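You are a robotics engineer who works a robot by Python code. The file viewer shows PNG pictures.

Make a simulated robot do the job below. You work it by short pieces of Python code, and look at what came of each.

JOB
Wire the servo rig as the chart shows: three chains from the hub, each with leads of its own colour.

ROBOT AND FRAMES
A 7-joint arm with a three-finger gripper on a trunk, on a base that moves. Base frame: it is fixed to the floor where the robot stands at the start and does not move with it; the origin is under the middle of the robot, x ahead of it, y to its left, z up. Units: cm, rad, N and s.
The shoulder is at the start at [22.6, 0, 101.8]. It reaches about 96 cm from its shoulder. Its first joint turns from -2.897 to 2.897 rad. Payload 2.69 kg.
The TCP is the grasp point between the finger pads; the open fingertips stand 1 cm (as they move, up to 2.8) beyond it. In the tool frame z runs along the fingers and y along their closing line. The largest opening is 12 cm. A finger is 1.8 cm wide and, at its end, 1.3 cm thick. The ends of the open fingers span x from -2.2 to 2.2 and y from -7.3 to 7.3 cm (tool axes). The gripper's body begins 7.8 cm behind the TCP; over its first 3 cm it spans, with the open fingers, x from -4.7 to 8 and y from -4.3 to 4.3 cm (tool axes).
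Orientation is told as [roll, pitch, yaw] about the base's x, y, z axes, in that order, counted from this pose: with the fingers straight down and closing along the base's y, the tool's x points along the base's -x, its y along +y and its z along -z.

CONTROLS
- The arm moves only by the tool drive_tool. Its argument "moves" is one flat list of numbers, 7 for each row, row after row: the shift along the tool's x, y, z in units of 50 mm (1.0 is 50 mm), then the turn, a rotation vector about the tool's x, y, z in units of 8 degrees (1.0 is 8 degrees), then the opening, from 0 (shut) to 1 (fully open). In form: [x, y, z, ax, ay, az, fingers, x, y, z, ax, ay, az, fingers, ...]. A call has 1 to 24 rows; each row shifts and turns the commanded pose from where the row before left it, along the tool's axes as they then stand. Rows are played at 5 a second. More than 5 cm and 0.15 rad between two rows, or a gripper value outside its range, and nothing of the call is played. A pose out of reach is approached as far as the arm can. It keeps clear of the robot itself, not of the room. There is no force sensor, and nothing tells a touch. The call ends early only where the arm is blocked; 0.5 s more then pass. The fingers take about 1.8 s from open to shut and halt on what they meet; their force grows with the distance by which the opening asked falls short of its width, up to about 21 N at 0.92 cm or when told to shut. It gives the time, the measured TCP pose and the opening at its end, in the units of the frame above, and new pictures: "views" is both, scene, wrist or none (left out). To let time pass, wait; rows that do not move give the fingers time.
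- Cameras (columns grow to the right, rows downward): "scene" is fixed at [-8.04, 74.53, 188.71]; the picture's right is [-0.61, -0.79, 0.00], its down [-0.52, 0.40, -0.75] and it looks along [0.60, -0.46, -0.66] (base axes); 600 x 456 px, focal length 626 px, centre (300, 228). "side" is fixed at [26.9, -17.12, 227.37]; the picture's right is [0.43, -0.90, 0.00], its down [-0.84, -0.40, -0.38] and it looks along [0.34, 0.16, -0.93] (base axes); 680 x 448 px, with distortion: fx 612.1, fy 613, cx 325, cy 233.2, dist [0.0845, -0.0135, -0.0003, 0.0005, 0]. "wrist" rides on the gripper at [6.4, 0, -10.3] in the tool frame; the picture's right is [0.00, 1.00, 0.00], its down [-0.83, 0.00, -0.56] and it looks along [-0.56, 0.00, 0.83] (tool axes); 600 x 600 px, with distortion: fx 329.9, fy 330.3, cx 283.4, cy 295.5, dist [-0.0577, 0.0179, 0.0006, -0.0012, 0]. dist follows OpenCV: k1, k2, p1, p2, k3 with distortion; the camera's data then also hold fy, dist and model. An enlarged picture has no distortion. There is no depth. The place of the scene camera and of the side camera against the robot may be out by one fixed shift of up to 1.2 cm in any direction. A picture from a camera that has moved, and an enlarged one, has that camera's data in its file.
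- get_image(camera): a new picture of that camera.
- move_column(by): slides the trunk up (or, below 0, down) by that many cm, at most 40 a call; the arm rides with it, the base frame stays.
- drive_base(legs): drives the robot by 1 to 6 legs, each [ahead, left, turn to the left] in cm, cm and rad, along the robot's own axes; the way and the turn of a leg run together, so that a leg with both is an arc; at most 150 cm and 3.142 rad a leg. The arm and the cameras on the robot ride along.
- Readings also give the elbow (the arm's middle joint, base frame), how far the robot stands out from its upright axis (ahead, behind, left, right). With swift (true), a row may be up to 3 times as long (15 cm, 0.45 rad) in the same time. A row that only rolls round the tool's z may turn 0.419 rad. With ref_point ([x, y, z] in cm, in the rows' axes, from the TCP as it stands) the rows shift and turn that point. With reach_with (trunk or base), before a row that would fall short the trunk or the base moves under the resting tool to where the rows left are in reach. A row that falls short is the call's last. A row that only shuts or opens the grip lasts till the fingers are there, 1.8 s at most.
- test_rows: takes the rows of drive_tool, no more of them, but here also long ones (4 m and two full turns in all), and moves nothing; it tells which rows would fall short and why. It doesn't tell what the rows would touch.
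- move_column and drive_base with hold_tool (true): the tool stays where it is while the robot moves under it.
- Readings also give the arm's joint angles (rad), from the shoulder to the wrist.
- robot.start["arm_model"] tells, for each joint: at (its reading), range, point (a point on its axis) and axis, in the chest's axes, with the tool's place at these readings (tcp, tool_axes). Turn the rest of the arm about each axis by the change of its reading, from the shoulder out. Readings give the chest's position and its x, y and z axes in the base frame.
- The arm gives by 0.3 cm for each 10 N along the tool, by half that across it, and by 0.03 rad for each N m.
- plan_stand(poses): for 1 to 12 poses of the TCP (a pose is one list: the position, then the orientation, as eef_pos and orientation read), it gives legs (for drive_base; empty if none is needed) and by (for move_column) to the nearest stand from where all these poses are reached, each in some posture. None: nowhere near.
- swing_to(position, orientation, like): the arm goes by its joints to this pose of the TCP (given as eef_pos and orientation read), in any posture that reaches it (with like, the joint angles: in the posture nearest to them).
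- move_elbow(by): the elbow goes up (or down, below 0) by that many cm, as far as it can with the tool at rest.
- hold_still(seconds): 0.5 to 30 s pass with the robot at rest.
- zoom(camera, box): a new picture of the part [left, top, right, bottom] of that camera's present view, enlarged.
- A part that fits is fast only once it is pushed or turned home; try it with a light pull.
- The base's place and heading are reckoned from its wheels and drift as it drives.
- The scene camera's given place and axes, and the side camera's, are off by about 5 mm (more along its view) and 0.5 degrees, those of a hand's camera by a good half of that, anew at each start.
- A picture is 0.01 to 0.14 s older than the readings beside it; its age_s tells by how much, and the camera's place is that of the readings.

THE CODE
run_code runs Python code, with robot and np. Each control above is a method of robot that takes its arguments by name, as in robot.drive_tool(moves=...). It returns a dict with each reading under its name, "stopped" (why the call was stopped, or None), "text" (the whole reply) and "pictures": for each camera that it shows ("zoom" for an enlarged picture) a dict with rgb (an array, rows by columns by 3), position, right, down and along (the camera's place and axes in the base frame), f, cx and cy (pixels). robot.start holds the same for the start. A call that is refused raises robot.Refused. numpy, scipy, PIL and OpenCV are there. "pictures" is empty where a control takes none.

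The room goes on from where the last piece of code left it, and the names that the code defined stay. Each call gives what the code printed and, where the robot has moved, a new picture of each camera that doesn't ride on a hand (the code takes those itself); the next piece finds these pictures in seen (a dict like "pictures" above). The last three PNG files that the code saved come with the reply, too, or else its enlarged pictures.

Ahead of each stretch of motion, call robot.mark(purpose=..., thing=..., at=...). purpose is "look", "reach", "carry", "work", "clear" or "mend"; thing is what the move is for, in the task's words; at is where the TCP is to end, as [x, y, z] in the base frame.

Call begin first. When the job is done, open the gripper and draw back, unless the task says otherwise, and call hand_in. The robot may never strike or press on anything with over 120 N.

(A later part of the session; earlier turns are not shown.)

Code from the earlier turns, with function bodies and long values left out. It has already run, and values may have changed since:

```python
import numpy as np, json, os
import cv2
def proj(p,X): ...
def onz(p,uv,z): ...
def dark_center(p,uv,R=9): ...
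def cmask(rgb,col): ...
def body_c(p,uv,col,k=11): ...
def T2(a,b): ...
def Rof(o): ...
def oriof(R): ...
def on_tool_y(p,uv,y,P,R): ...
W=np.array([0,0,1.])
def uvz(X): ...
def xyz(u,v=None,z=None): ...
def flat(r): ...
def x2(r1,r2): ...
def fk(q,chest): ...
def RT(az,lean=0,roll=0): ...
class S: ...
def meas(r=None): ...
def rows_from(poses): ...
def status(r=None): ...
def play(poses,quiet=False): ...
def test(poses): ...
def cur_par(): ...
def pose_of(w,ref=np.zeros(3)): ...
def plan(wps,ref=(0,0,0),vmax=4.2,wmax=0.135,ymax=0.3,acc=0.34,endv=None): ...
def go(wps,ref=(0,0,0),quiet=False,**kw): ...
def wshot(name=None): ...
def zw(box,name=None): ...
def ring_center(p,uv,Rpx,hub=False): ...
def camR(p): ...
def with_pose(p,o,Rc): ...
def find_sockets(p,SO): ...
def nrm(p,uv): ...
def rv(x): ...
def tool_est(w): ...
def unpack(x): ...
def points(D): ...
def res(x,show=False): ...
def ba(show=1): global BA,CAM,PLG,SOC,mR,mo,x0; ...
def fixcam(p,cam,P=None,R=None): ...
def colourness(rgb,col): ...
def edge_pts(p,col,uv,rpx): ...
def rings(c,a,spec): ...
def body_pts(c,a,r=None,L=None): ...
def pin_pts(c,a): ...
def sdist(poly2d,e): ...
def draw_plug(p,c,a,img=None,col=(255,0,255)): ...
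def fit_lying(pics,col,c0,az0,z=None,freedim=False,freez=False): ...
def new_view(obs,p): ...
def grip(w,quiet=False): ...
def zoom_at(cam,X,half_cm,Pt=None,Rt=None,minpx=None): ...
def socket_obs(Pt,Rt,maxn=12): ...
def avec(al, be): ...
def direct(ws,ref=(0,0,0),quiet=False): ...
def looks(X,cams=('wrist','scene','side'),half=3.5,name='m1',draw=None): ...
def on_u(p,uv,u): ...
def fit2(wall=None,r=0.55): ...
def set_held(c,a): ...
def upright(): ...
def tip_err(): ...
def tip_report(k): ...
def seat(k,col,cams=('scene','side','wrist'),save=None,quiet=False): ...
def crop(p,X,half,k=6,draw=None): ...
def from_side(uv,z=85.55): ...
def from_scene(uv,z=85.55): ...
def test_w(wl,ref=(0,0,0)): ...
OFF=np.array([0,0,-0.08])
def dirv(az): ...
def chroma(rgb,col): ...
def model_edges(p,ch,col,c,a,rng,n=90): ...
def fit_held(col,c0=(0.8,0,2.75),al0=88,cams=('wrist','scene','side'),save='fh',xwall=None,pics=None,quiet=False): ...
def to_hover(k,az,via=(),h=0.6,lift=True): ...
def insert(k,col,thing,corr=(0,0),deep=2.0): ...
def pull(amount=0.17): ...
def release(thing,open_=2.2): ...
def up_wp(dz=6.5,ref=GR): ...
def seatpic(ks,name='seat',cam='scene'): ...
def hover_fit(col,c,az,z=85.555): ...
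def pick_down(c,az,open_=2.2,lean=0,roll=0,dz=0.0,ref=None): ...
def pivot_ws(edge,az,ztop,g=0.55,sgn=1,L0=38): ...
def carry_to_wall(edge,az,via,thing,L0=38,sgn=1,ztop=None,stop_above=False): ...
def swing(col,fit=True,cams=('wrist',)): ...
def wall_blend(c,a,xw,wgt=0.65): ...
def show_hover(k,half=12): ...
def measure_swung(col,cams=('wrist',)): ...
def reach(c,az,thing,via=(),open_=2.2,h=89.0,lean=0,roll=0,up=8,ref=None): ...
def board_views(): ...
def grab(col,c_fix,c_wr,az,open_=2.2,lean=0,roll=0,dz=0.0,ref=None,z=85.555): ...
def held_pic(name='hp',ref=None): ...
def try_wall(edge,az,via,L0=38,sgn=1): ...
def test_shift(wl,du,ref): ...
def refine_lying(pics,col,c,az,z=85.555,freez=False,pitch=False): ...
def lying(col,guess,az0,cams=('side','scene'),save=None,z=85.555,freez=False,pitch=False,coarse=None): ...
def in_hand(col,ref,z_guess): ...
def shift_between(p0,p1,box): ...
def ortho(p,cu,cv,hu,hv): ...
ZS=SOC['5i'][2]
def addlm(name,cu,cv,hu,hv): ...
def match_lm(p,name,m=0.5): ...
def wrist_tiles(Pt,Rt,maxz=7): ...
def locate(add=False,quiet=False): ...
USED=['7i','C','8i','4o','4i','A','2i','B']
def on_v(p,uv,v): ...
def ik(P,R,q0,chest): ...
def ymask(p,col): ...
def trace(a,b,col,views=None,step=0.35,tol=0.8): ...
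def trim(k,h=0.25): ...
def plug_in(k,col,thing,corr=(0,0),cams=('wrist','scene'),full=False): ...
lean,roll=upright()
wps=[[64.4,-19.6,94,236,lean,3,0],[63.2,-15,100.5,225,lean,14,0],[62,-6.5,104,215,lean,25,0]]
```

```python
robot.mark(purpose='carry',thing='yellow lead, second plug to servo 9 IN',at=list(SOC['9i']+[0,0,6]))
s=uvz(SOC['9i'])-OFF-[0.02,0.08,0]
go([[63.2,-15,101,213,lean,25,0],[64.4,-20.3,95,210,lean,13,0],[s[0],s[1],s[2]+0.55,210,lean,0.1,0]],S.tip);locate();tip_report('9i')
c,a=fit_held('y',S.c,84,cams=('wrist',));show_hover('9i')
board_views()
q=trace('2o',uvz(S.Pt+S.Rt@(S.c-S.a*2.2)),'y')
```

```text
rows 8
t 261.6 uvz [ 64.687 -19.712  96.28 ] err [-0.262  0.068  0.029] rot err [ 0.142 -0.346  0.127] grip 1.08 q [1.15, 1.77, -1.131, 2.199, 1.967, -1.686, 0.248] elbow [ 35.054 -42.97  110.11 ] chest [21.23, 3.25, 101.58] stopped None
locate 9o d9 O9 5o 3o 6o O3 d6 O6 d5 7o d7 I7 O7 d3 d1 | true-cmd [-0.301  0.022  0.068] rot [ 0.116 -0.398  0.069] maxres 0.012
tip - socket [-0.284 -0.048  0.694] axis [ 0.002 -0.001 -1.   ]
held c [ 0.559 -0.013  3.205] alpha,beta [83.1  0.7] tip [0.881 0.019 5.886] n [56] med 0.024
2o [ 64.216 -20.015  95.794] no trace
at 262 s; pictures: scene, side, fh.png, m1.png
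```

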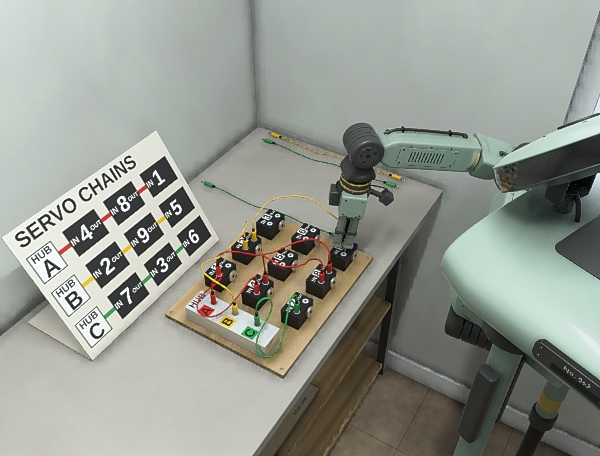

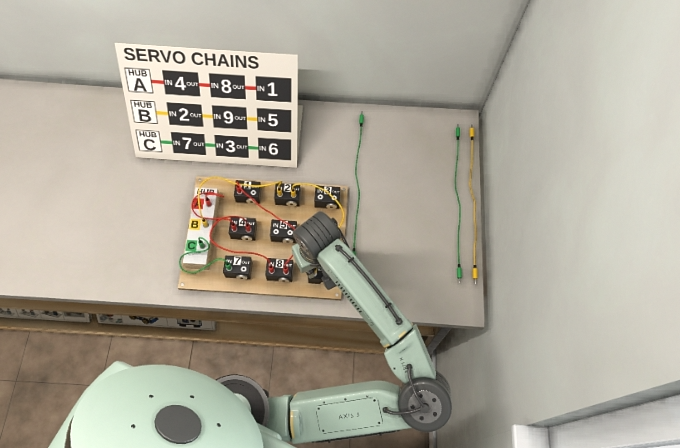

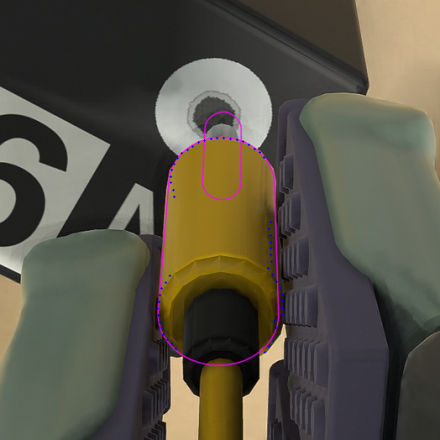

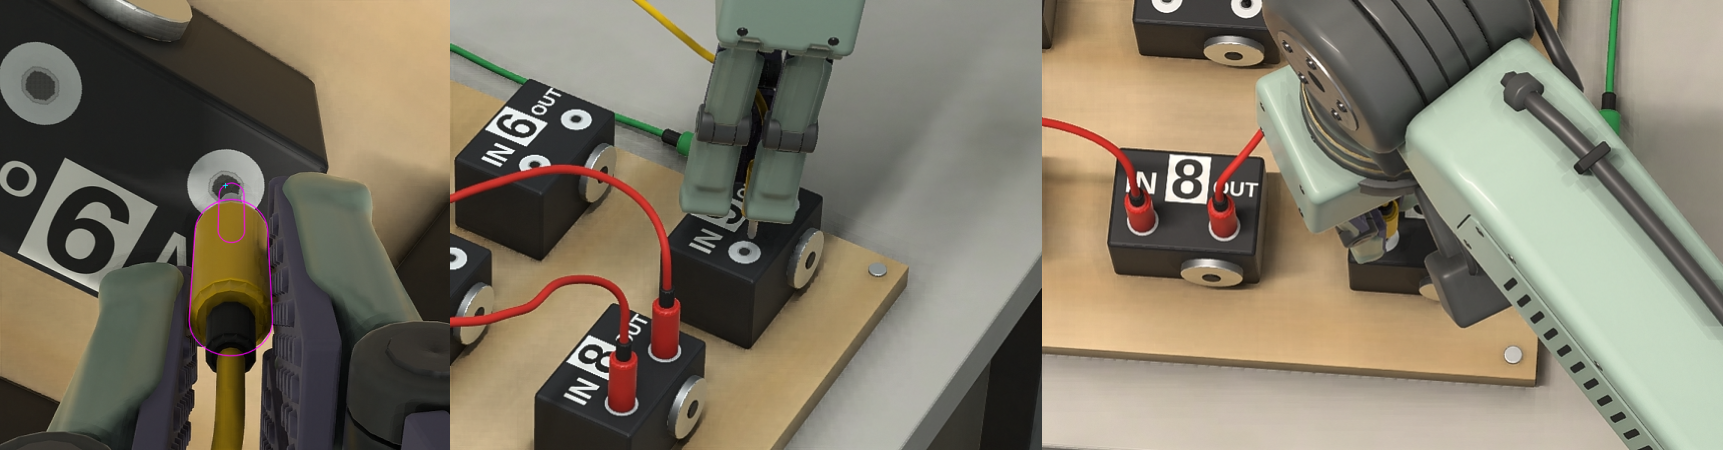

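```python
trim('9i',0.3)
def dr(p,im):
    im=draw_plug(p,S.Pt+S.Rt@S.c,S.Rt@S.a,im);cv2.drawMarker(im,tuple(np.round(proj(p,SOC['9i'])).astype(int)),(0,255,255),cv2.MARKER_CROSS,7);return im
o=looks(SOC['9i']+[0,0,1],half=2.2,draw=dr)
```

```text
locate 9o d9 O9 3o 6o O3 d6 O6 7o d7 I7 O7 d3 d1 | true-cmd [-0.128 -0.007  0.047] rot [ 0.232 -0.423  0.065] maxres 0.012
tip - socket [ 0.075 -0.023  0.279] axis [ 0.001 -0.002 -1.   ]
at 262 s; pictures: scene, side, m1.png
```

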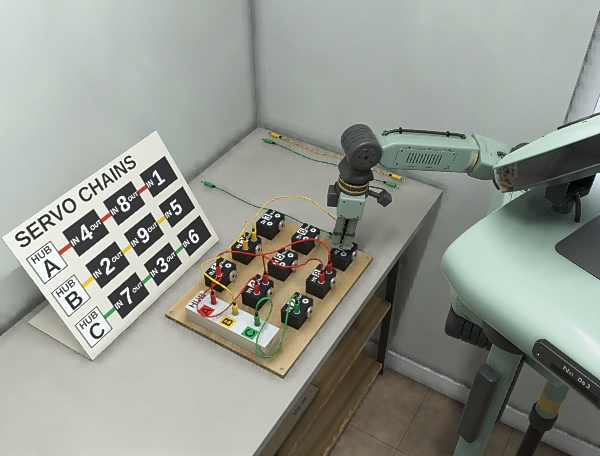

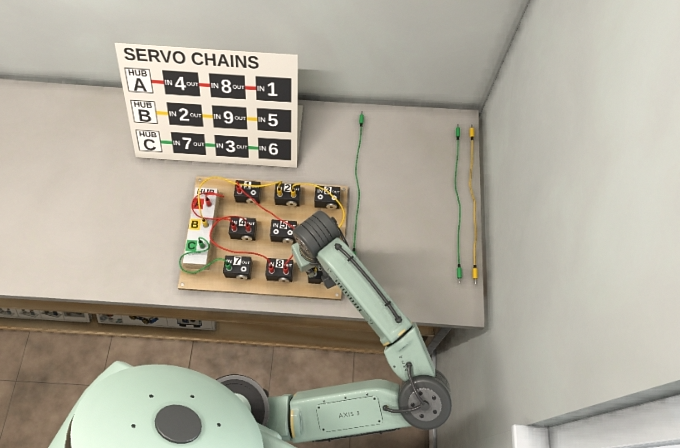

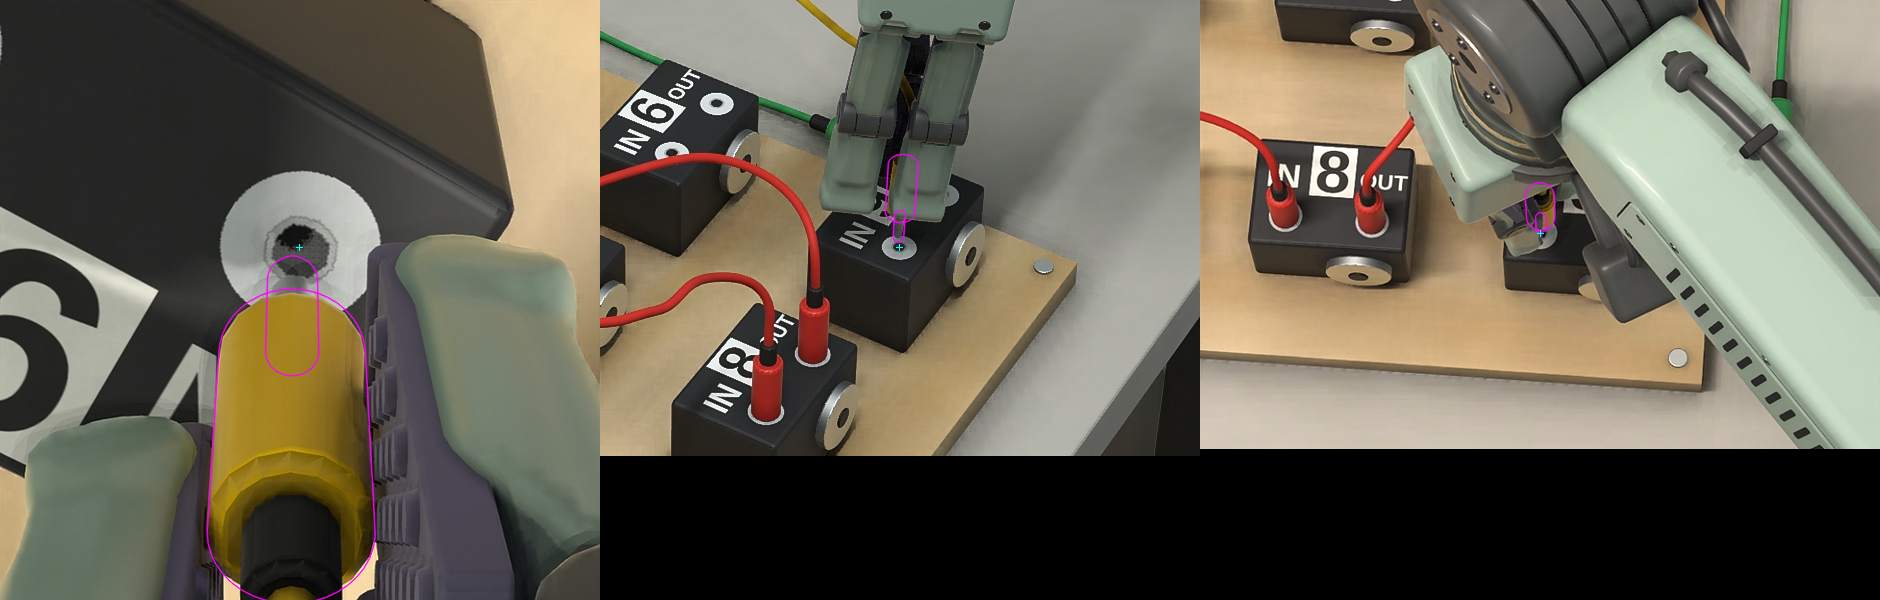

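```python
ok=plug_in('9i','y','yellow lead, second plug into servo 9 IN',cams=('wrist',),full=True);print(ok)
o=looks(SOC['9i']+[0,0,1],half=2.2)
```

```text
locate 6o 9o O9 5o I5 3o O3 O6 O1 O5 7o d7 I7 O7 | true-cmd [-0.06   0.039  0.458] rot [ 0.059 -0.272  0.122] maxres 0.009
tip - socket [ 0.047  0.054 -1.588] axis [-0.004  0.001 -1.   ]
held c [ 0.718 -0.008  2.825] alpha,beta [82.8 -0.3] tip [ 1.054 -0.024  5.504] n [75] med 0.029
lag 0.41 shoulder over socket [ 0.133  0.077 -0.351]
pull: hand rose 0.0 lag -0.17
True
at 264 s; pictures: scene, side, fh.png, m1.png
```

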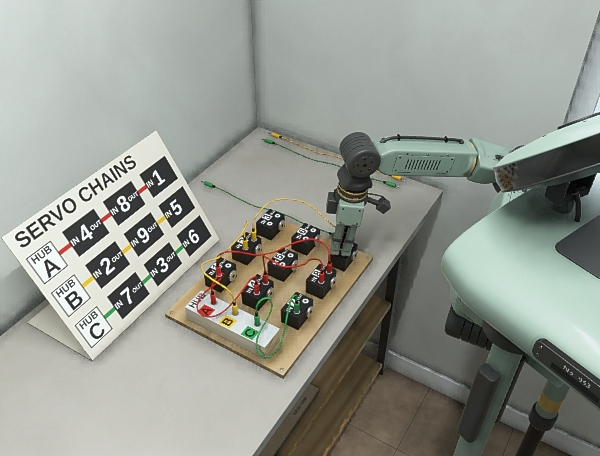

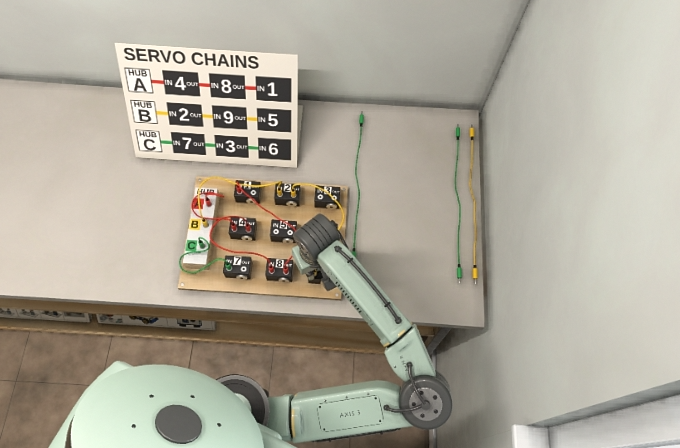

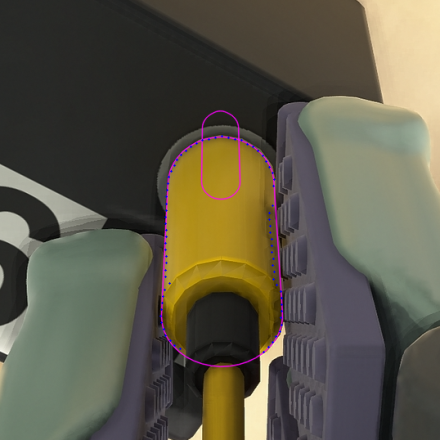

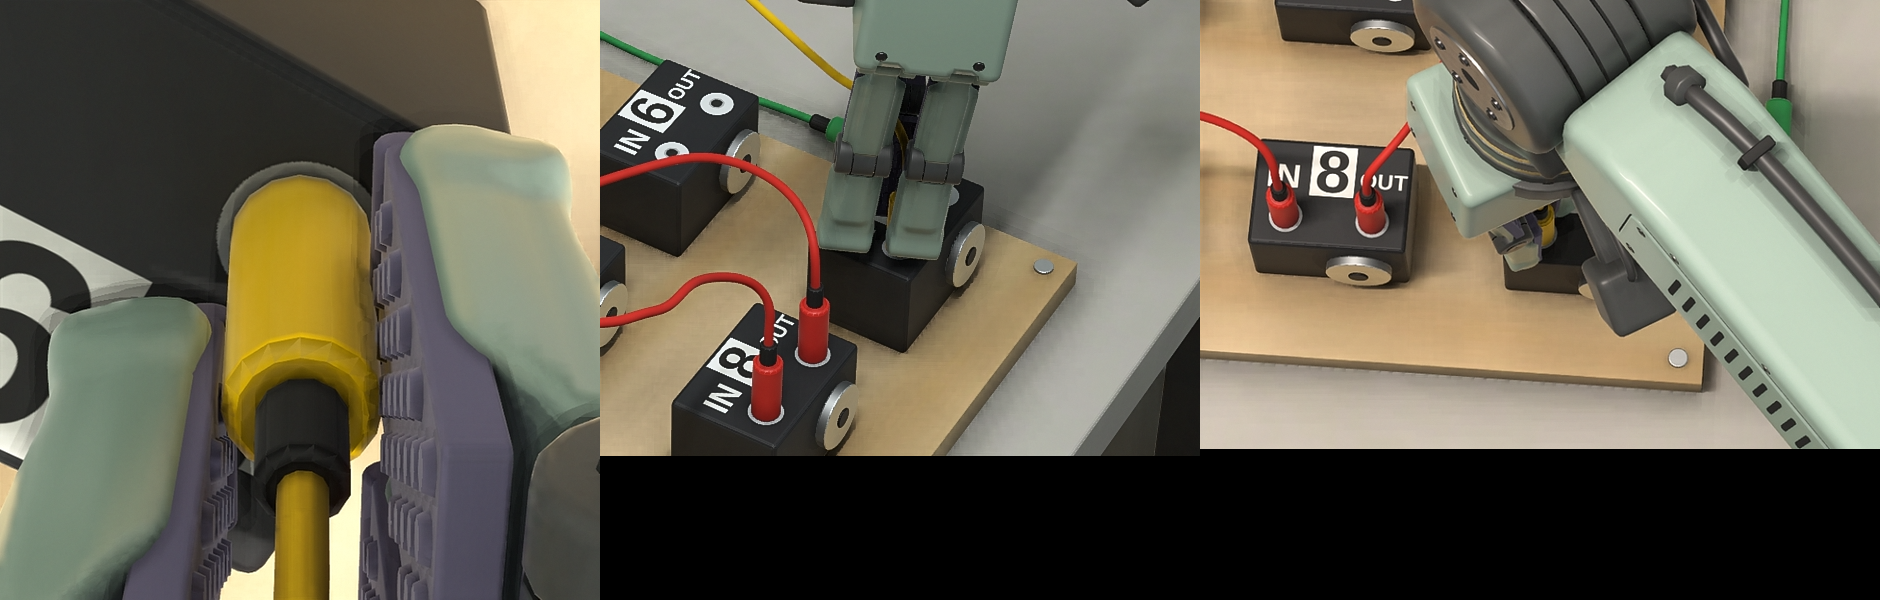

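```python
USED.append('9i')
c_fix,az=lying('g',PLG['G3n']+0*W if False else from_side((460,272)),180,cams=('side','scene'),save='ly')
print(uvz(c_fix),az)
el=[uvz(np.array(l[3]['elbow'])) for l in S.log[-40:]] if 'elbow' in S.log[-1][3] else S.log[-1][3].keys()
print(np.round(min(el,key=lambda e:e[1]),1) if isinstance(el,list) else el)
```

```text
plug [ 68.833 -54.823  85.555] az 181.6 pitch 0.0 n [90, 90] med 0.024
[ 68.833 -54.823  85.555] 181.60132140450403
[ 27.9 -43.7 108.6]
at 264 s; pictures: ly.png
```

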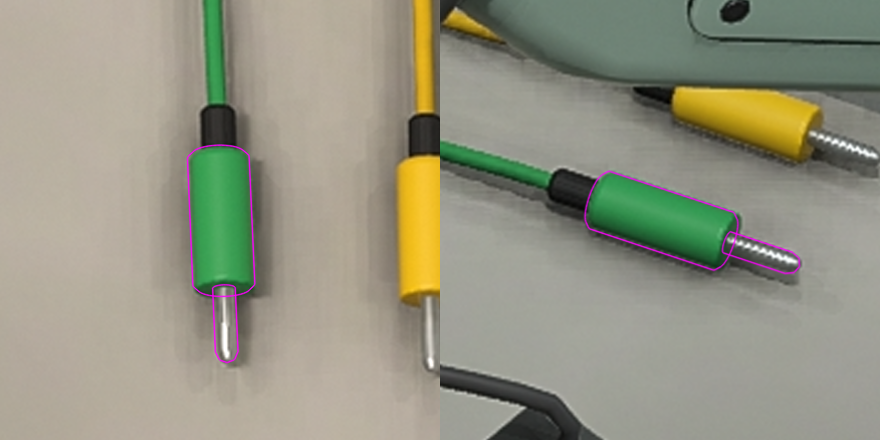

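```python
release('yellow lead, second plug in servo 9 IN')
reach(c_fix,az,'green lead, first plug (for servo 3 IN)',via=[(63,-29,103,200),(67,-48,97,185)],up=8.5)
c,az=hover_fit('g',c_fix,az)
seatpic(['2i','2o','9i'])
board_views()
q=trace('2o','9i','y')
o=looks(xyz(75,-18,94),cams=('scene','side'),half=20)
```

```text
rows 13
t 267.9 uvz [ 69.608 -54.502  91.02 ] err [-0.305  0.291 -0.15 ] rot err [-0.515 -0.402  0.306] grip 2.15 q [1.148, 1.724, -1.433, 1.272, 1.689, -1.742, -0.248] elbow [ 35.719 -43.526 107.79 ] chest [21.17, 3.2, 101.88] stopped None
locate  | true-cmd [ 0.    0.   -0.08] rot [0. 0. 0.] maxres None
plug [ 69.273 -55.061  85.555] az 181.6 pitch 0.0 n [85] med 0.01
wrist - fixed [ 0.439 -0.238  0.   ] -0.0
2o 9i len 34.6 (84.4,-13.3,94.0) (84.4,-14.2,96.2) (84.4,-16.5,96.9) (83.8,-18.7,97.4) (82.8,-20.9,97.5) (81.5,-22.9,96.8) (79.9,-24.6,96.1) (78.1,-25.8,95.0) (75.7,-25.5,94.7) (73.5,-24.5,94.7) (71.4,-23.3,95.1) (69.6,-21.9,95.9) (67.6,-20.6,96.5) (65.5,-20.1,96.1) (64.5,-20.1,94.0)
at 268 s; pictures: scene, side, hv.png, seat.png, m1.png
```

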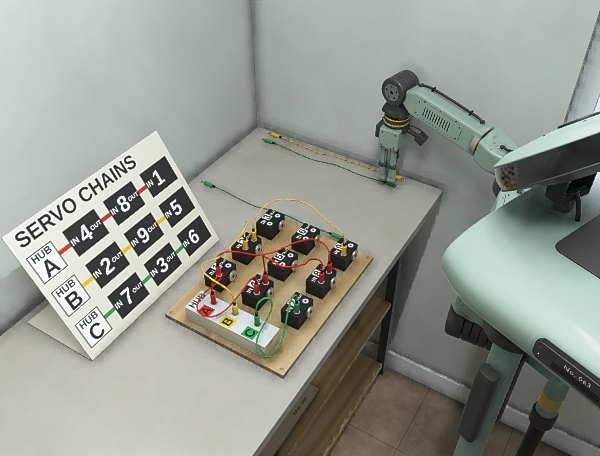

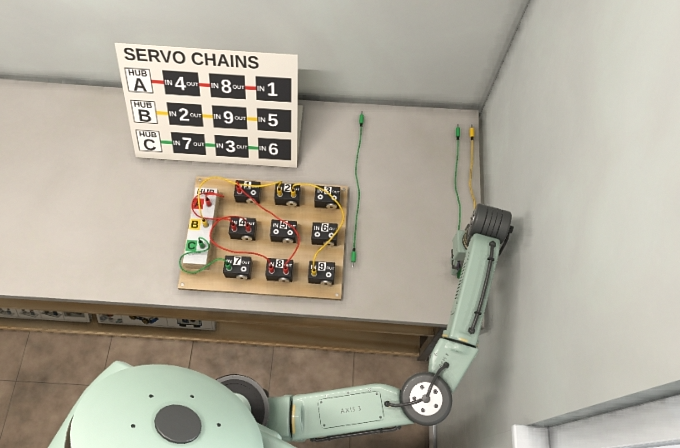

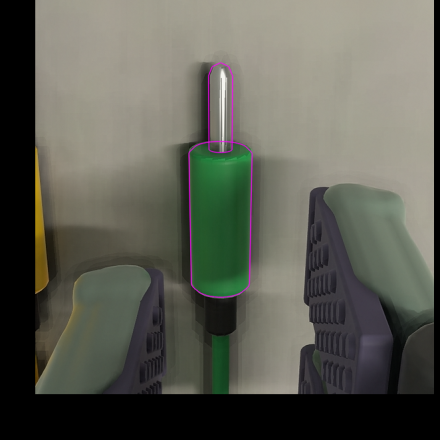

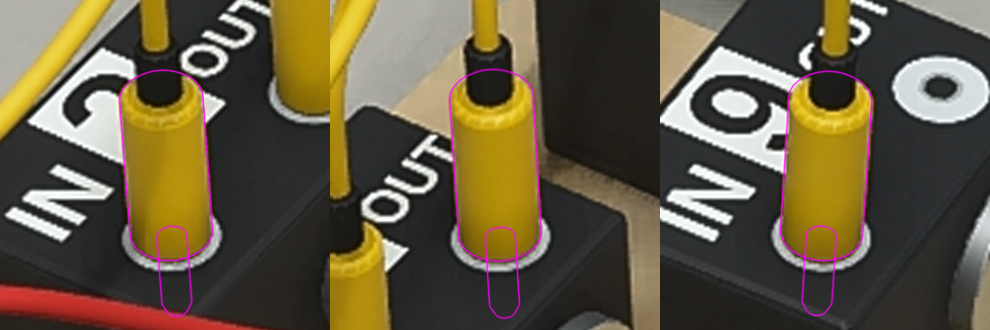

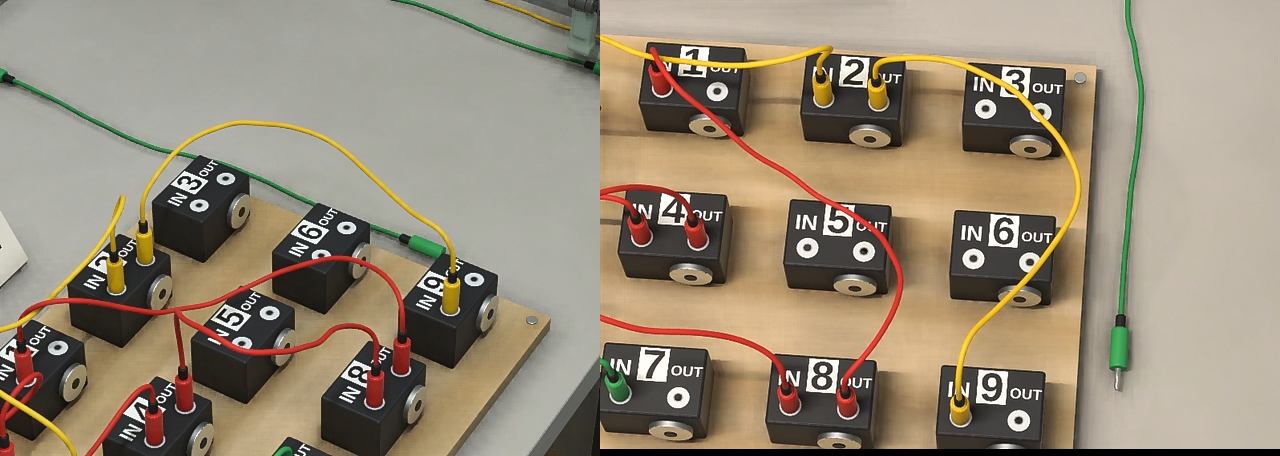

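```python
grab('g',c_fix,c,az)
W3=(uvz(SOC['3i'])[0]+3.09,-21.7);print(W3)
via=[[70,-54,99,180,10,0,0],[73.5,-51.5,113,180,24,0,0],[75,-47,121,180,35,0,0],[82,-36.5,111,180,36,0,0],[89.5,-24.5,99,180,38,0,0]]
print(try_wall(W3,180,via))
```

```text
plug - grip point [-0.051  0.096 -0.233] az 180.9 ez -0.2
t 270.2 uvz [ 70.01  -54.796  87.73 ] err [-0.072  0.033 -0.115] rot err [-0.342 -0.346  0.608] grip 1.09 q [1.147, 1.688, -1.471, 1.285, 1.662, -1.693, -0.227] elbow [ 35.935 -43.716 106.23 ] chest [21.12, 3.3, 101.77] stopped None
(np.float64(87.61878715900873), -21.7)
(22, 'every row is in reach')
at 270 s; pictures: scene, side, hv.png, hp.png
```

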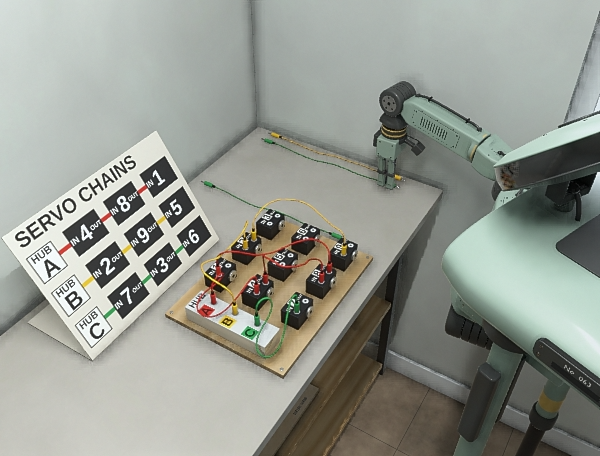

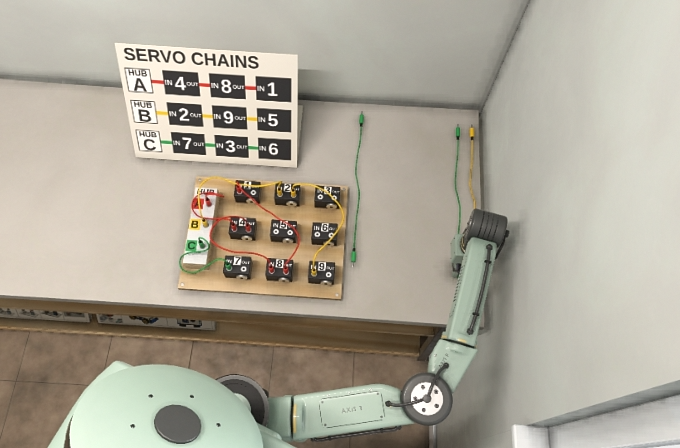

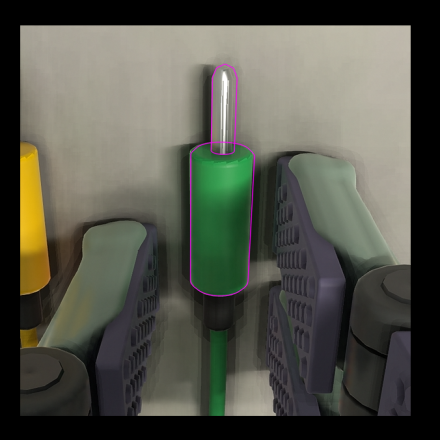

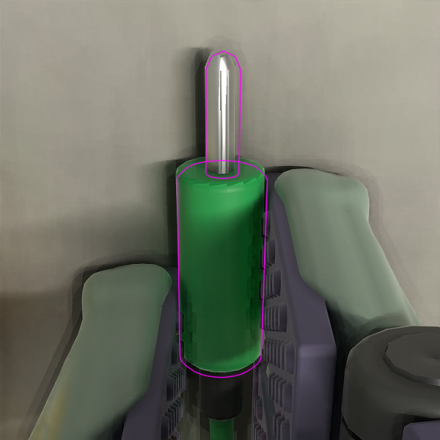

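```python
carry_to_wall(W3,180,via,'green lead, first plug to servo 3 IN',stop_above=True)
def dr(p,im):
    for dv in (-2.5,0,2.5): cv2.drawMarker(im,tuple(np.round(proj(p,xyz(W3[0],W3[1]+dv,ZS-0.08))).astype(int)),(0,255,255),cv2.MARKER_CROSS,9)
    return im
o=looks(xyz(87,-21.6,92),half=9,draw=dr)
```

```text
rows 21
t 274.9 uvz [ 89.936 -21.705  96.26 ] err [-0.026 -0.005 -0.154] rot err [-0.054 -0.218  0.514] grip 1.09 q [0.869, 1.759, -1.368, 1.852, 1.393, -1.182, 0.714] elbow [ 45.038 -40.416 109.26 ] chest [21.24, 3.2, 101.71] stopped None
locate d3 I3 O3 O2 | true-cmd [-0.061  0.071  0.004] rot [-0.021  0.014  0.302] maxres 0.007
at 275 s; pictures: scene, side, m1.png
```

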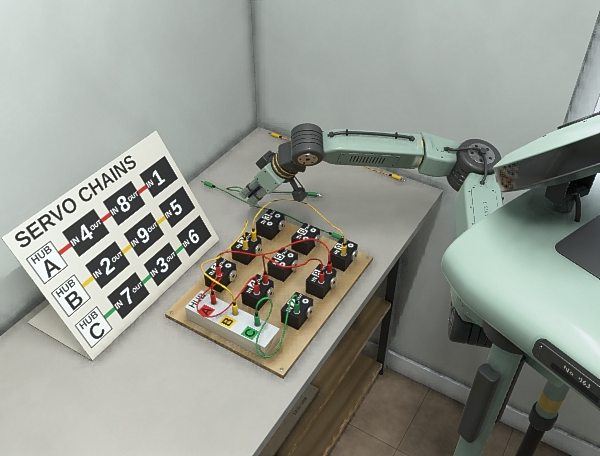

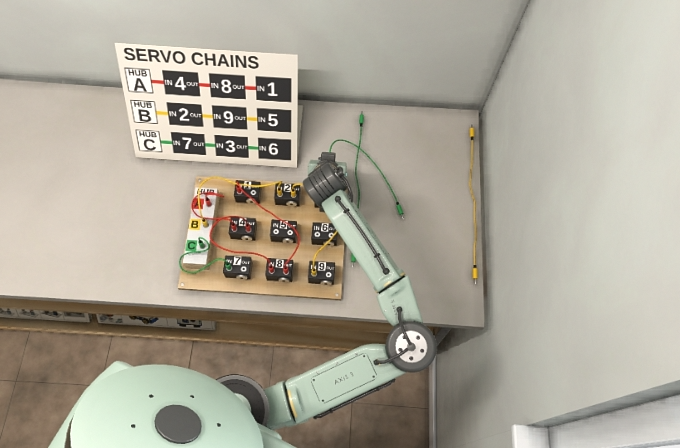

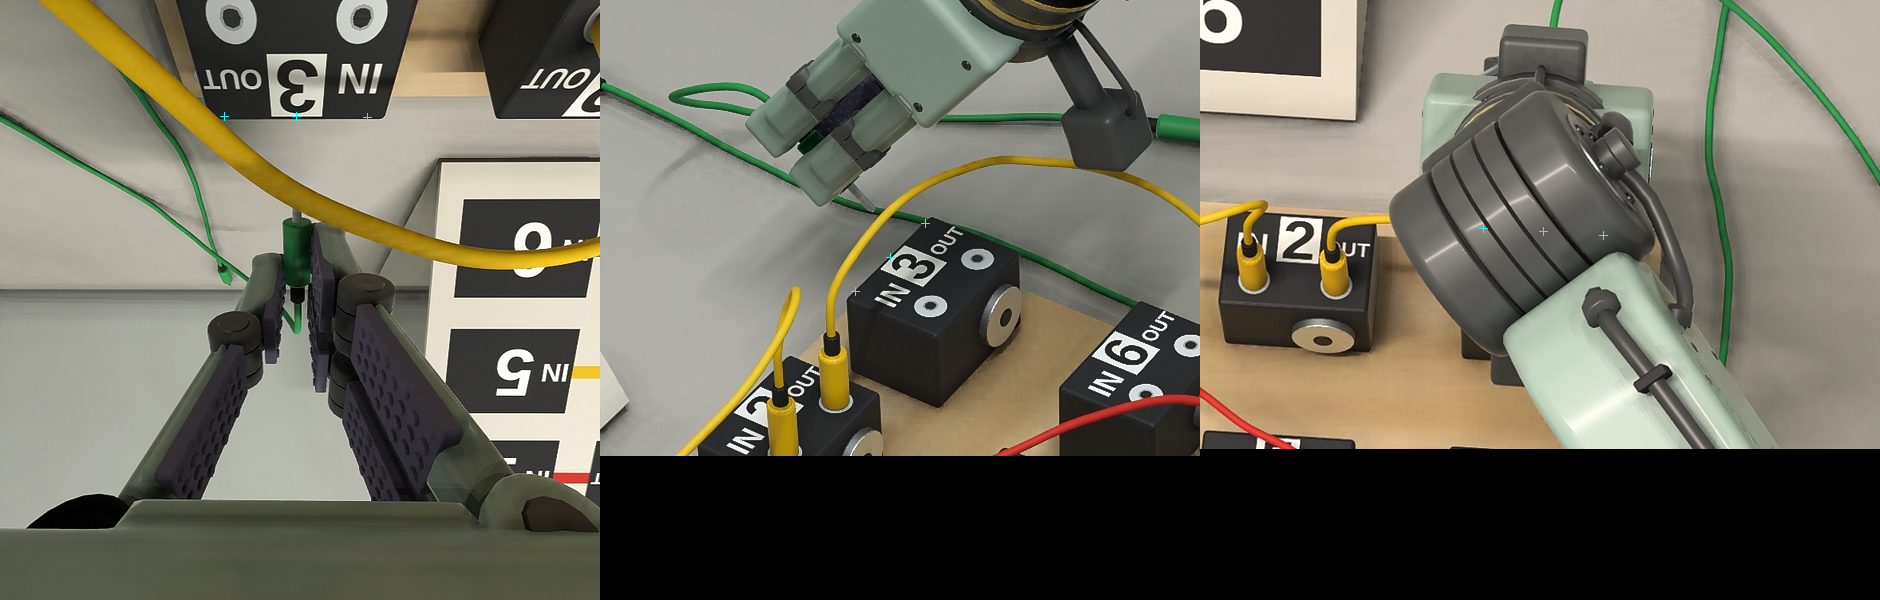

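```python
swing('g',fit=False);measure_swung('g')
board_views()
q=trace('2o','9i','y')
o=looks(xyz(85,-21,94),cams=('wrist','scene','side'),half=14)
```

```text
t 277.9 uvz [ 88.976 -21.86   94.59 ] err [ 0.127 -0.122 -0.028] rot err [ 0.058 -0.286  0.254] grip 1.09 q [0.515, 1.834, -1.477, 1.26, 1.794, -1.731, 0.414] elbow [ 55.182 -32.769 111.6  ] chest [21.17, 3.25, 101.83] stopped None
locate 3i 3o d3 I3 O3 | true-cmd [ 0.144 -0.084  0.133] rot [-0.027  0.063  0.126] maxres 0.011
pin by wall [1.059 0.117 5.152]
held c [ 0.747 -0.008  2.891] alpha,beta [83.8  0.1] tip [ 1.038 -0.005  5.575] n [78] med 0.014
mono x 0.992 wall x 1.079 -> c [ 0.788 -0.009  2.788] tip [ 1.079 -0.005  5.473]
2o 9i len 34.0 (84.6,-13.4,94.0) (84.7,-14.8,95.9) (84.4,-16.9,96.9) (83.7,-19.1,97.5) (82.6,-21.2,97.4) (81.3,-23.2,96.7) (79.7,-24.8,95.9) (77.8,-25.9,94.9) (75.5,-25.5,94.7) (73.4,-24.4,94.8) (71.3,-23.2,95.1) (69.4,-21.9,95.8) (67.6,-20.5,96.6) (65.4,-20.1,96.1) (64.5,-20.1,94.0)
at 278 s; pictures: scene, side, fh.png, m1.png
```

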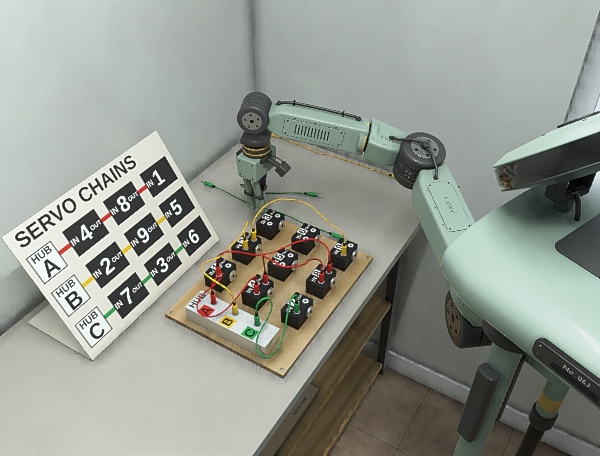

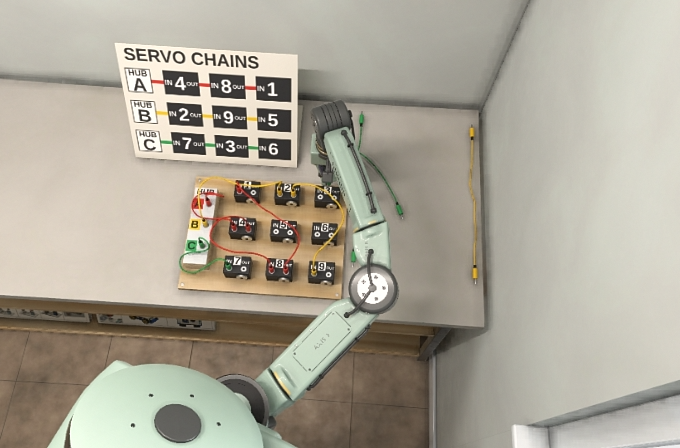

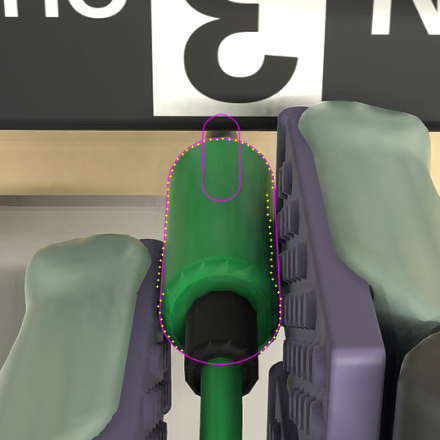

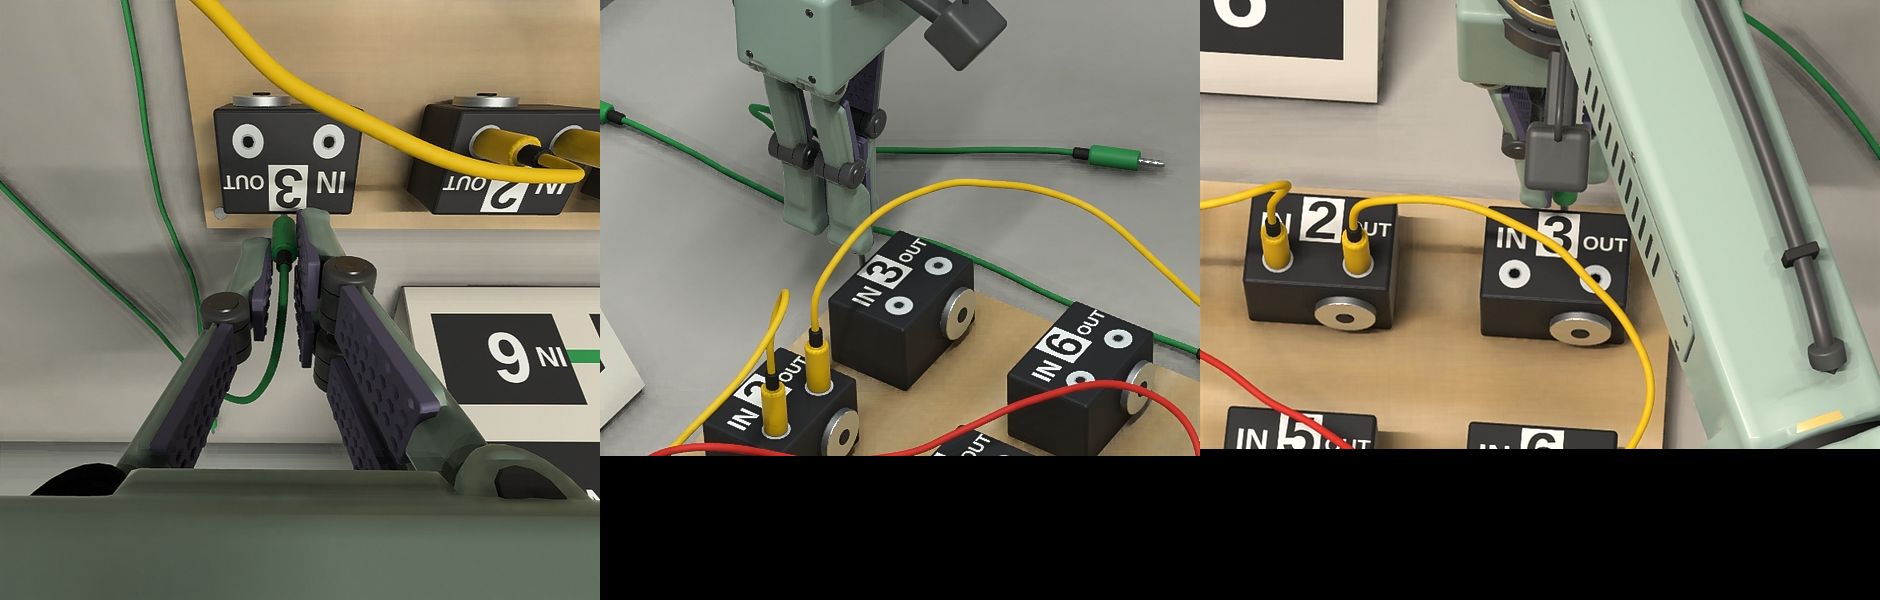

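```python
robot.mark(purpose='carry',thing='green lead, first plug to servo 3 IN',at=list(SOC['3i']+[0,0,6]))
to_hover('3i',128,via=[(86.6,-21,ZS+1.2,155)],h=0.5)
c,a=fit_held('g',S.c,84,cams=('wrist','scene'));set_held(c,a);tip_report('3i');show_hover('3i')
```

```text
rows 10
t 280.5 uvz [ 84.634 -20.392  96.38 ] err [-0.201 -0.055  0.042] rot err [-0.476  0.291  0.346] grip 1.09 q [0.642, 1.944, -1.48, 1.529, 1.838, -1.651, 1.457] elbow [ 50.64  -34.632 114.88 ] chest [21.24, 3.15, 101.7] stopped None
locate 3i d2 6i 6o d6 I6 O6 | true-cmd [-0.201 -0.096  0.296] rot [-0.575 -0.212  0.182] maxres 0.027
tip - socket [-0.142 -0.077  0.874] axis [ 0.011  0.002 -1.   ]
held c [ 0.82  -0.012  2.679] alpha,beta [85.5  0.7] tip [1.03  0.021 5.37 ] n [62, 82] med 0.018
tip - socket [-0.1   -0.091  0.981] axis [ 0.038 -0.015 -0.999]
at 280 s; pictures: scene, side, fh.png, m1.png
```

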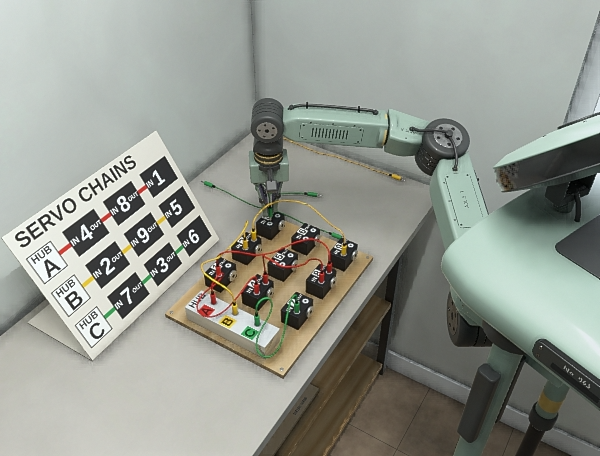

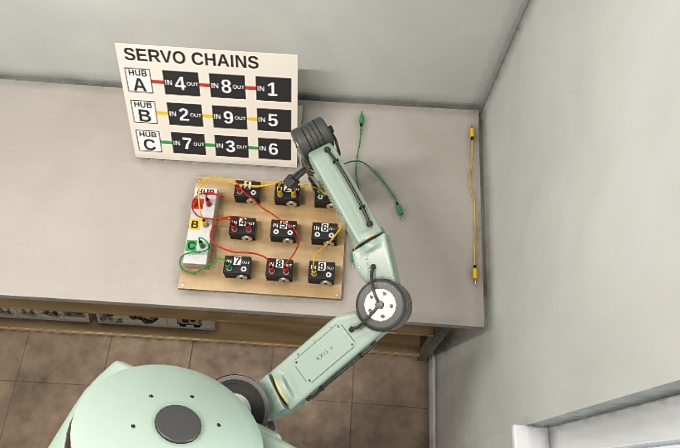

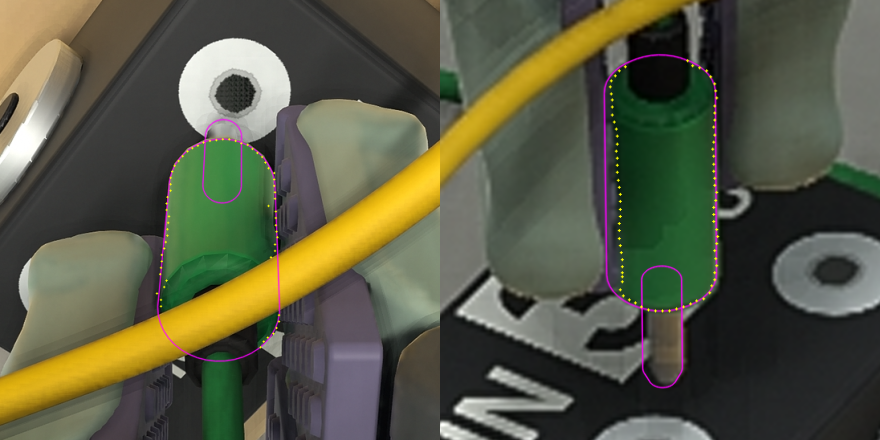

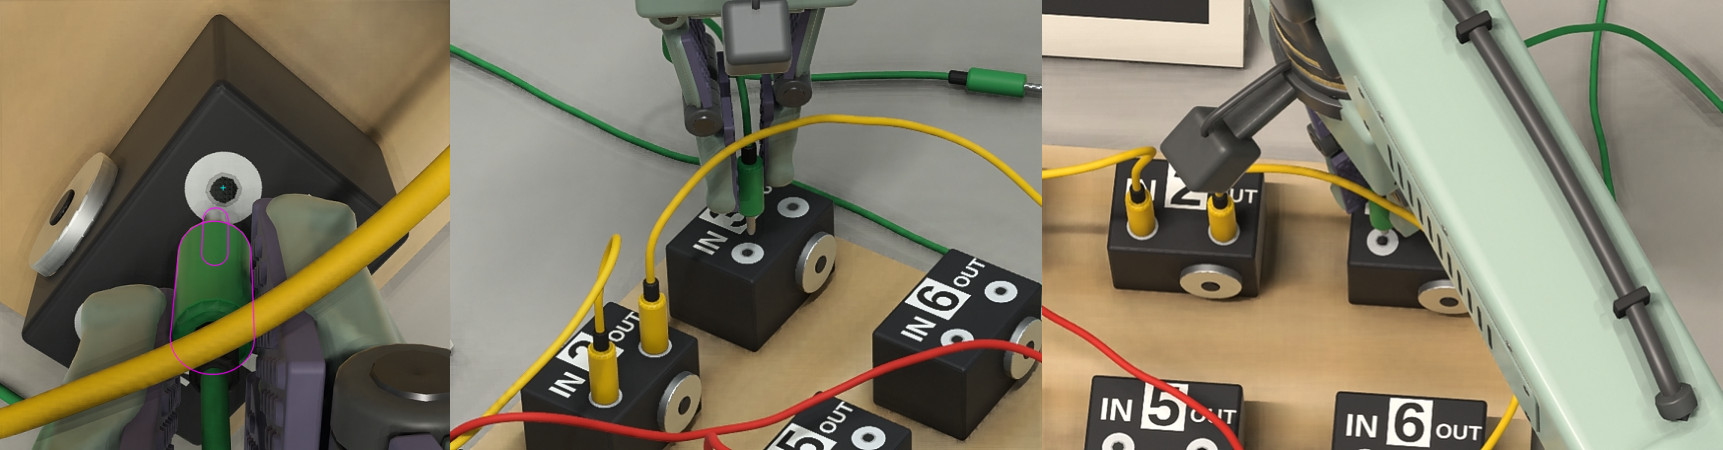

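```python
ok=plug_in('3i','g','green lead, first plug into servo 3 IN');print(ok)
if ok: USED.append('3i')
c,az=lying('g',from_side((400,210)),200,cams=('side','scene'),save='ly');print(uvz(c),az)
```

```text
locate d2 6i 6o d6 I6 O6 | true-cmd [-0.044 -0.112  0.8  ] rot [-0.319 -0.041  0.079] maxres 0.019
tip - socket [ 0.085 -0.041 -1.496] axis [-0.005 -0.    -1.   ]
held c [ 0.899 -0.01   2.557] alpha,beta [85.9 -0.2] tip [ 1.092 -0.017  5.25 ] n [78, 81] med 0.017
lag 0.5 shoulder over socket [0.032 0.014 0.02 ]
pull: hand rose 0.004 lag -0.17
True
plug [ 84.552 -39.99   85.555] az 200.2 pitch 0.0 n [90, 90] med 0.027
[ 84.552 -39.99   85.555] 200.1621952839478
at 283 s; pictures: scene, side, fh.png, ly.png
```

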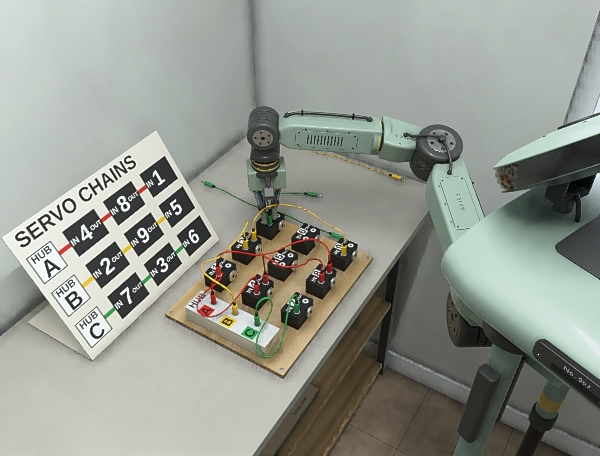

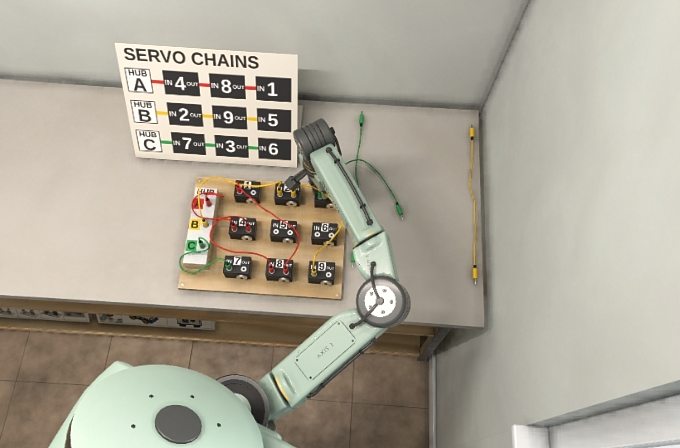

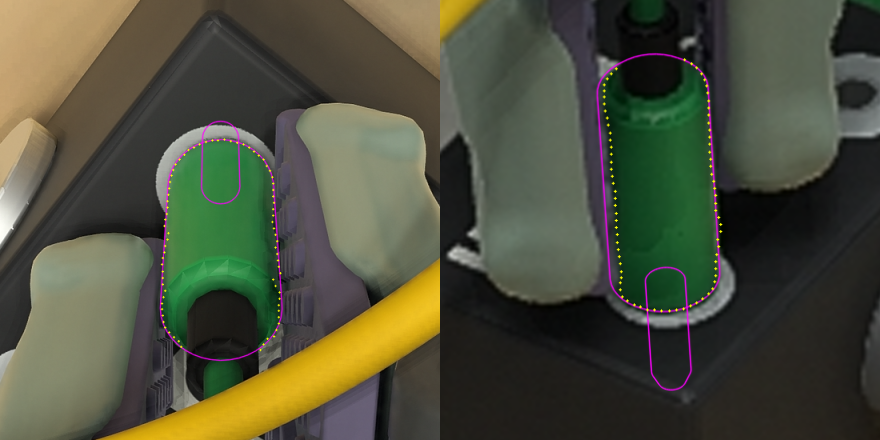

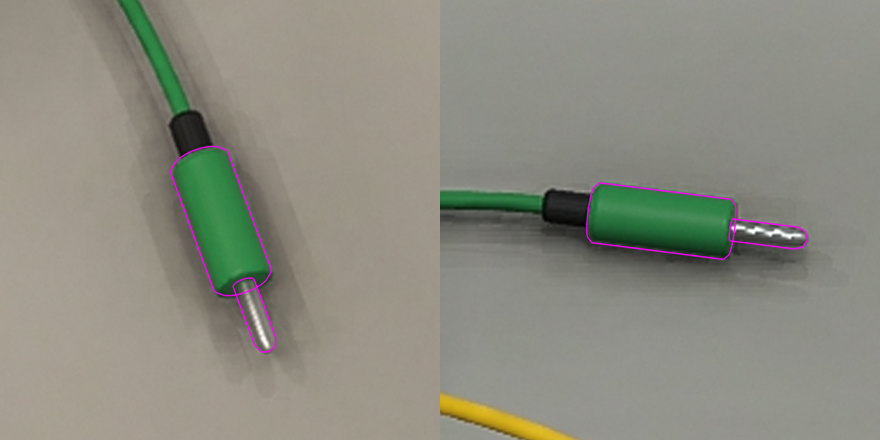

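```python
release('green lead, first plug in servo 3 IN')
c_fix,az=lying('g',c,az,cams=('side','scene'))
reach(c_fix,az,'green lead, second plug (for servo 7 OUT)',via=[(83.5,-27,104,155),(84,-37,97.5,190)],up=8.5)
c_fix2,az2=lying('g',c_fix,az,cams=('scene',))
c,az=hover_fit('g',c_fix,az)
seatpic(['2o','3i'])
board_views()
q=trace('2o','9i','y');q=trace('4o','8i','r');q=trace('C','7i','g');q=trace('8o','1i','r')
o=looks(xyz(75,-10,94),cams=('scene','side'),half=22)
```

```text
plug [ 84.556 -39.991  85.555] az 200.2 pitch 0.0 n [90, 90] med 0.029
rows 14
t 286.4 uvz [ 85.176 -39.835  91.25 ] err [-0.394 -0.216  0.08 ] rot err [ 0.23  -0.401  0.185] grip 2.2 q [0.726, 1.731, -1.447, 1.126, 1.663, -1.745, -0.297] elbow [ 49.595 -38.098 108.01 ] chest [21.18, 3.18, 101.65] stopped None
plug [ 84.6   -40.022  85.555] az 202.2 pitch 0.0 n [90] med 0.025
locate  | true-cmd [ 0.    0.   -0.08] rot [0. 0. 0.] maxres None
plug [ 84.756 -39.817  85.555] az 199.7 pitch 0.0 n [86] med 0.014
wrist - fixed [0.2   0.173 0.   ] -0.4
2o 9i len 34.6 (84.4,-13.3,94.0) (84.4,-14.2,96.2) (84.4,-16.5,96.9) (83.8,-18.7,97.5) (82.7,-20.9,97.5) (81.5,-22.9,96.8) (79.8,-24.6,96.0) (78.0,-25.8,94.9) (75.7,-25.6,94.6) (73.5,-24.6,94.6) (71.4,-23.3,95.0) (69.6,-21.9,95.9) (67.6,-20.6,96.5) (65.5,-20.1,96.1) (64.5,-20.1,94.0)
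4o 8i len 34.8 (74.5,-3.4,94.0) (74.5,-3.0,96.4) (74.0,-2.3,98.7) (73.2,-1.1,100.7) (72.0,0.1,102.5) (70.5,1.5,103.9) (68.2,2.3,104.6) (66.0,2.0,104.1) (64.6,0.1,103.4) (64.4,-2.0,102.1) (64.7,-4.2,101.0) (65.2,-6.2,99.7) (65.4,-8.1,98.1) (64.8,-9.7,96.3) (64.4,-10.1,94.0)
C 7i no trace
8o 1i len 33.7 (64.5,-13.2,94.0) (65.7,-14.4,95.6) (67.8,-15.5,95.7) (70.0,-16.0,95.0) (72.2,-15.7,94.2) (74.1,-14.4,93.5) (75.7,-12.8,92.6) (76.9,-10.8,92.3) (78.1,-8.7,92.7) (78.9,-6.7,93.6) (79.9,-4.9,94.8) (81.0,-3.2,96.1) (82.2,-1.4,97.1) (84.0,-0.4,96.2) (84.6,0.1,94.0)
at 286 s; pictures: scene, side, hv.png, seat.png, m1.png
```

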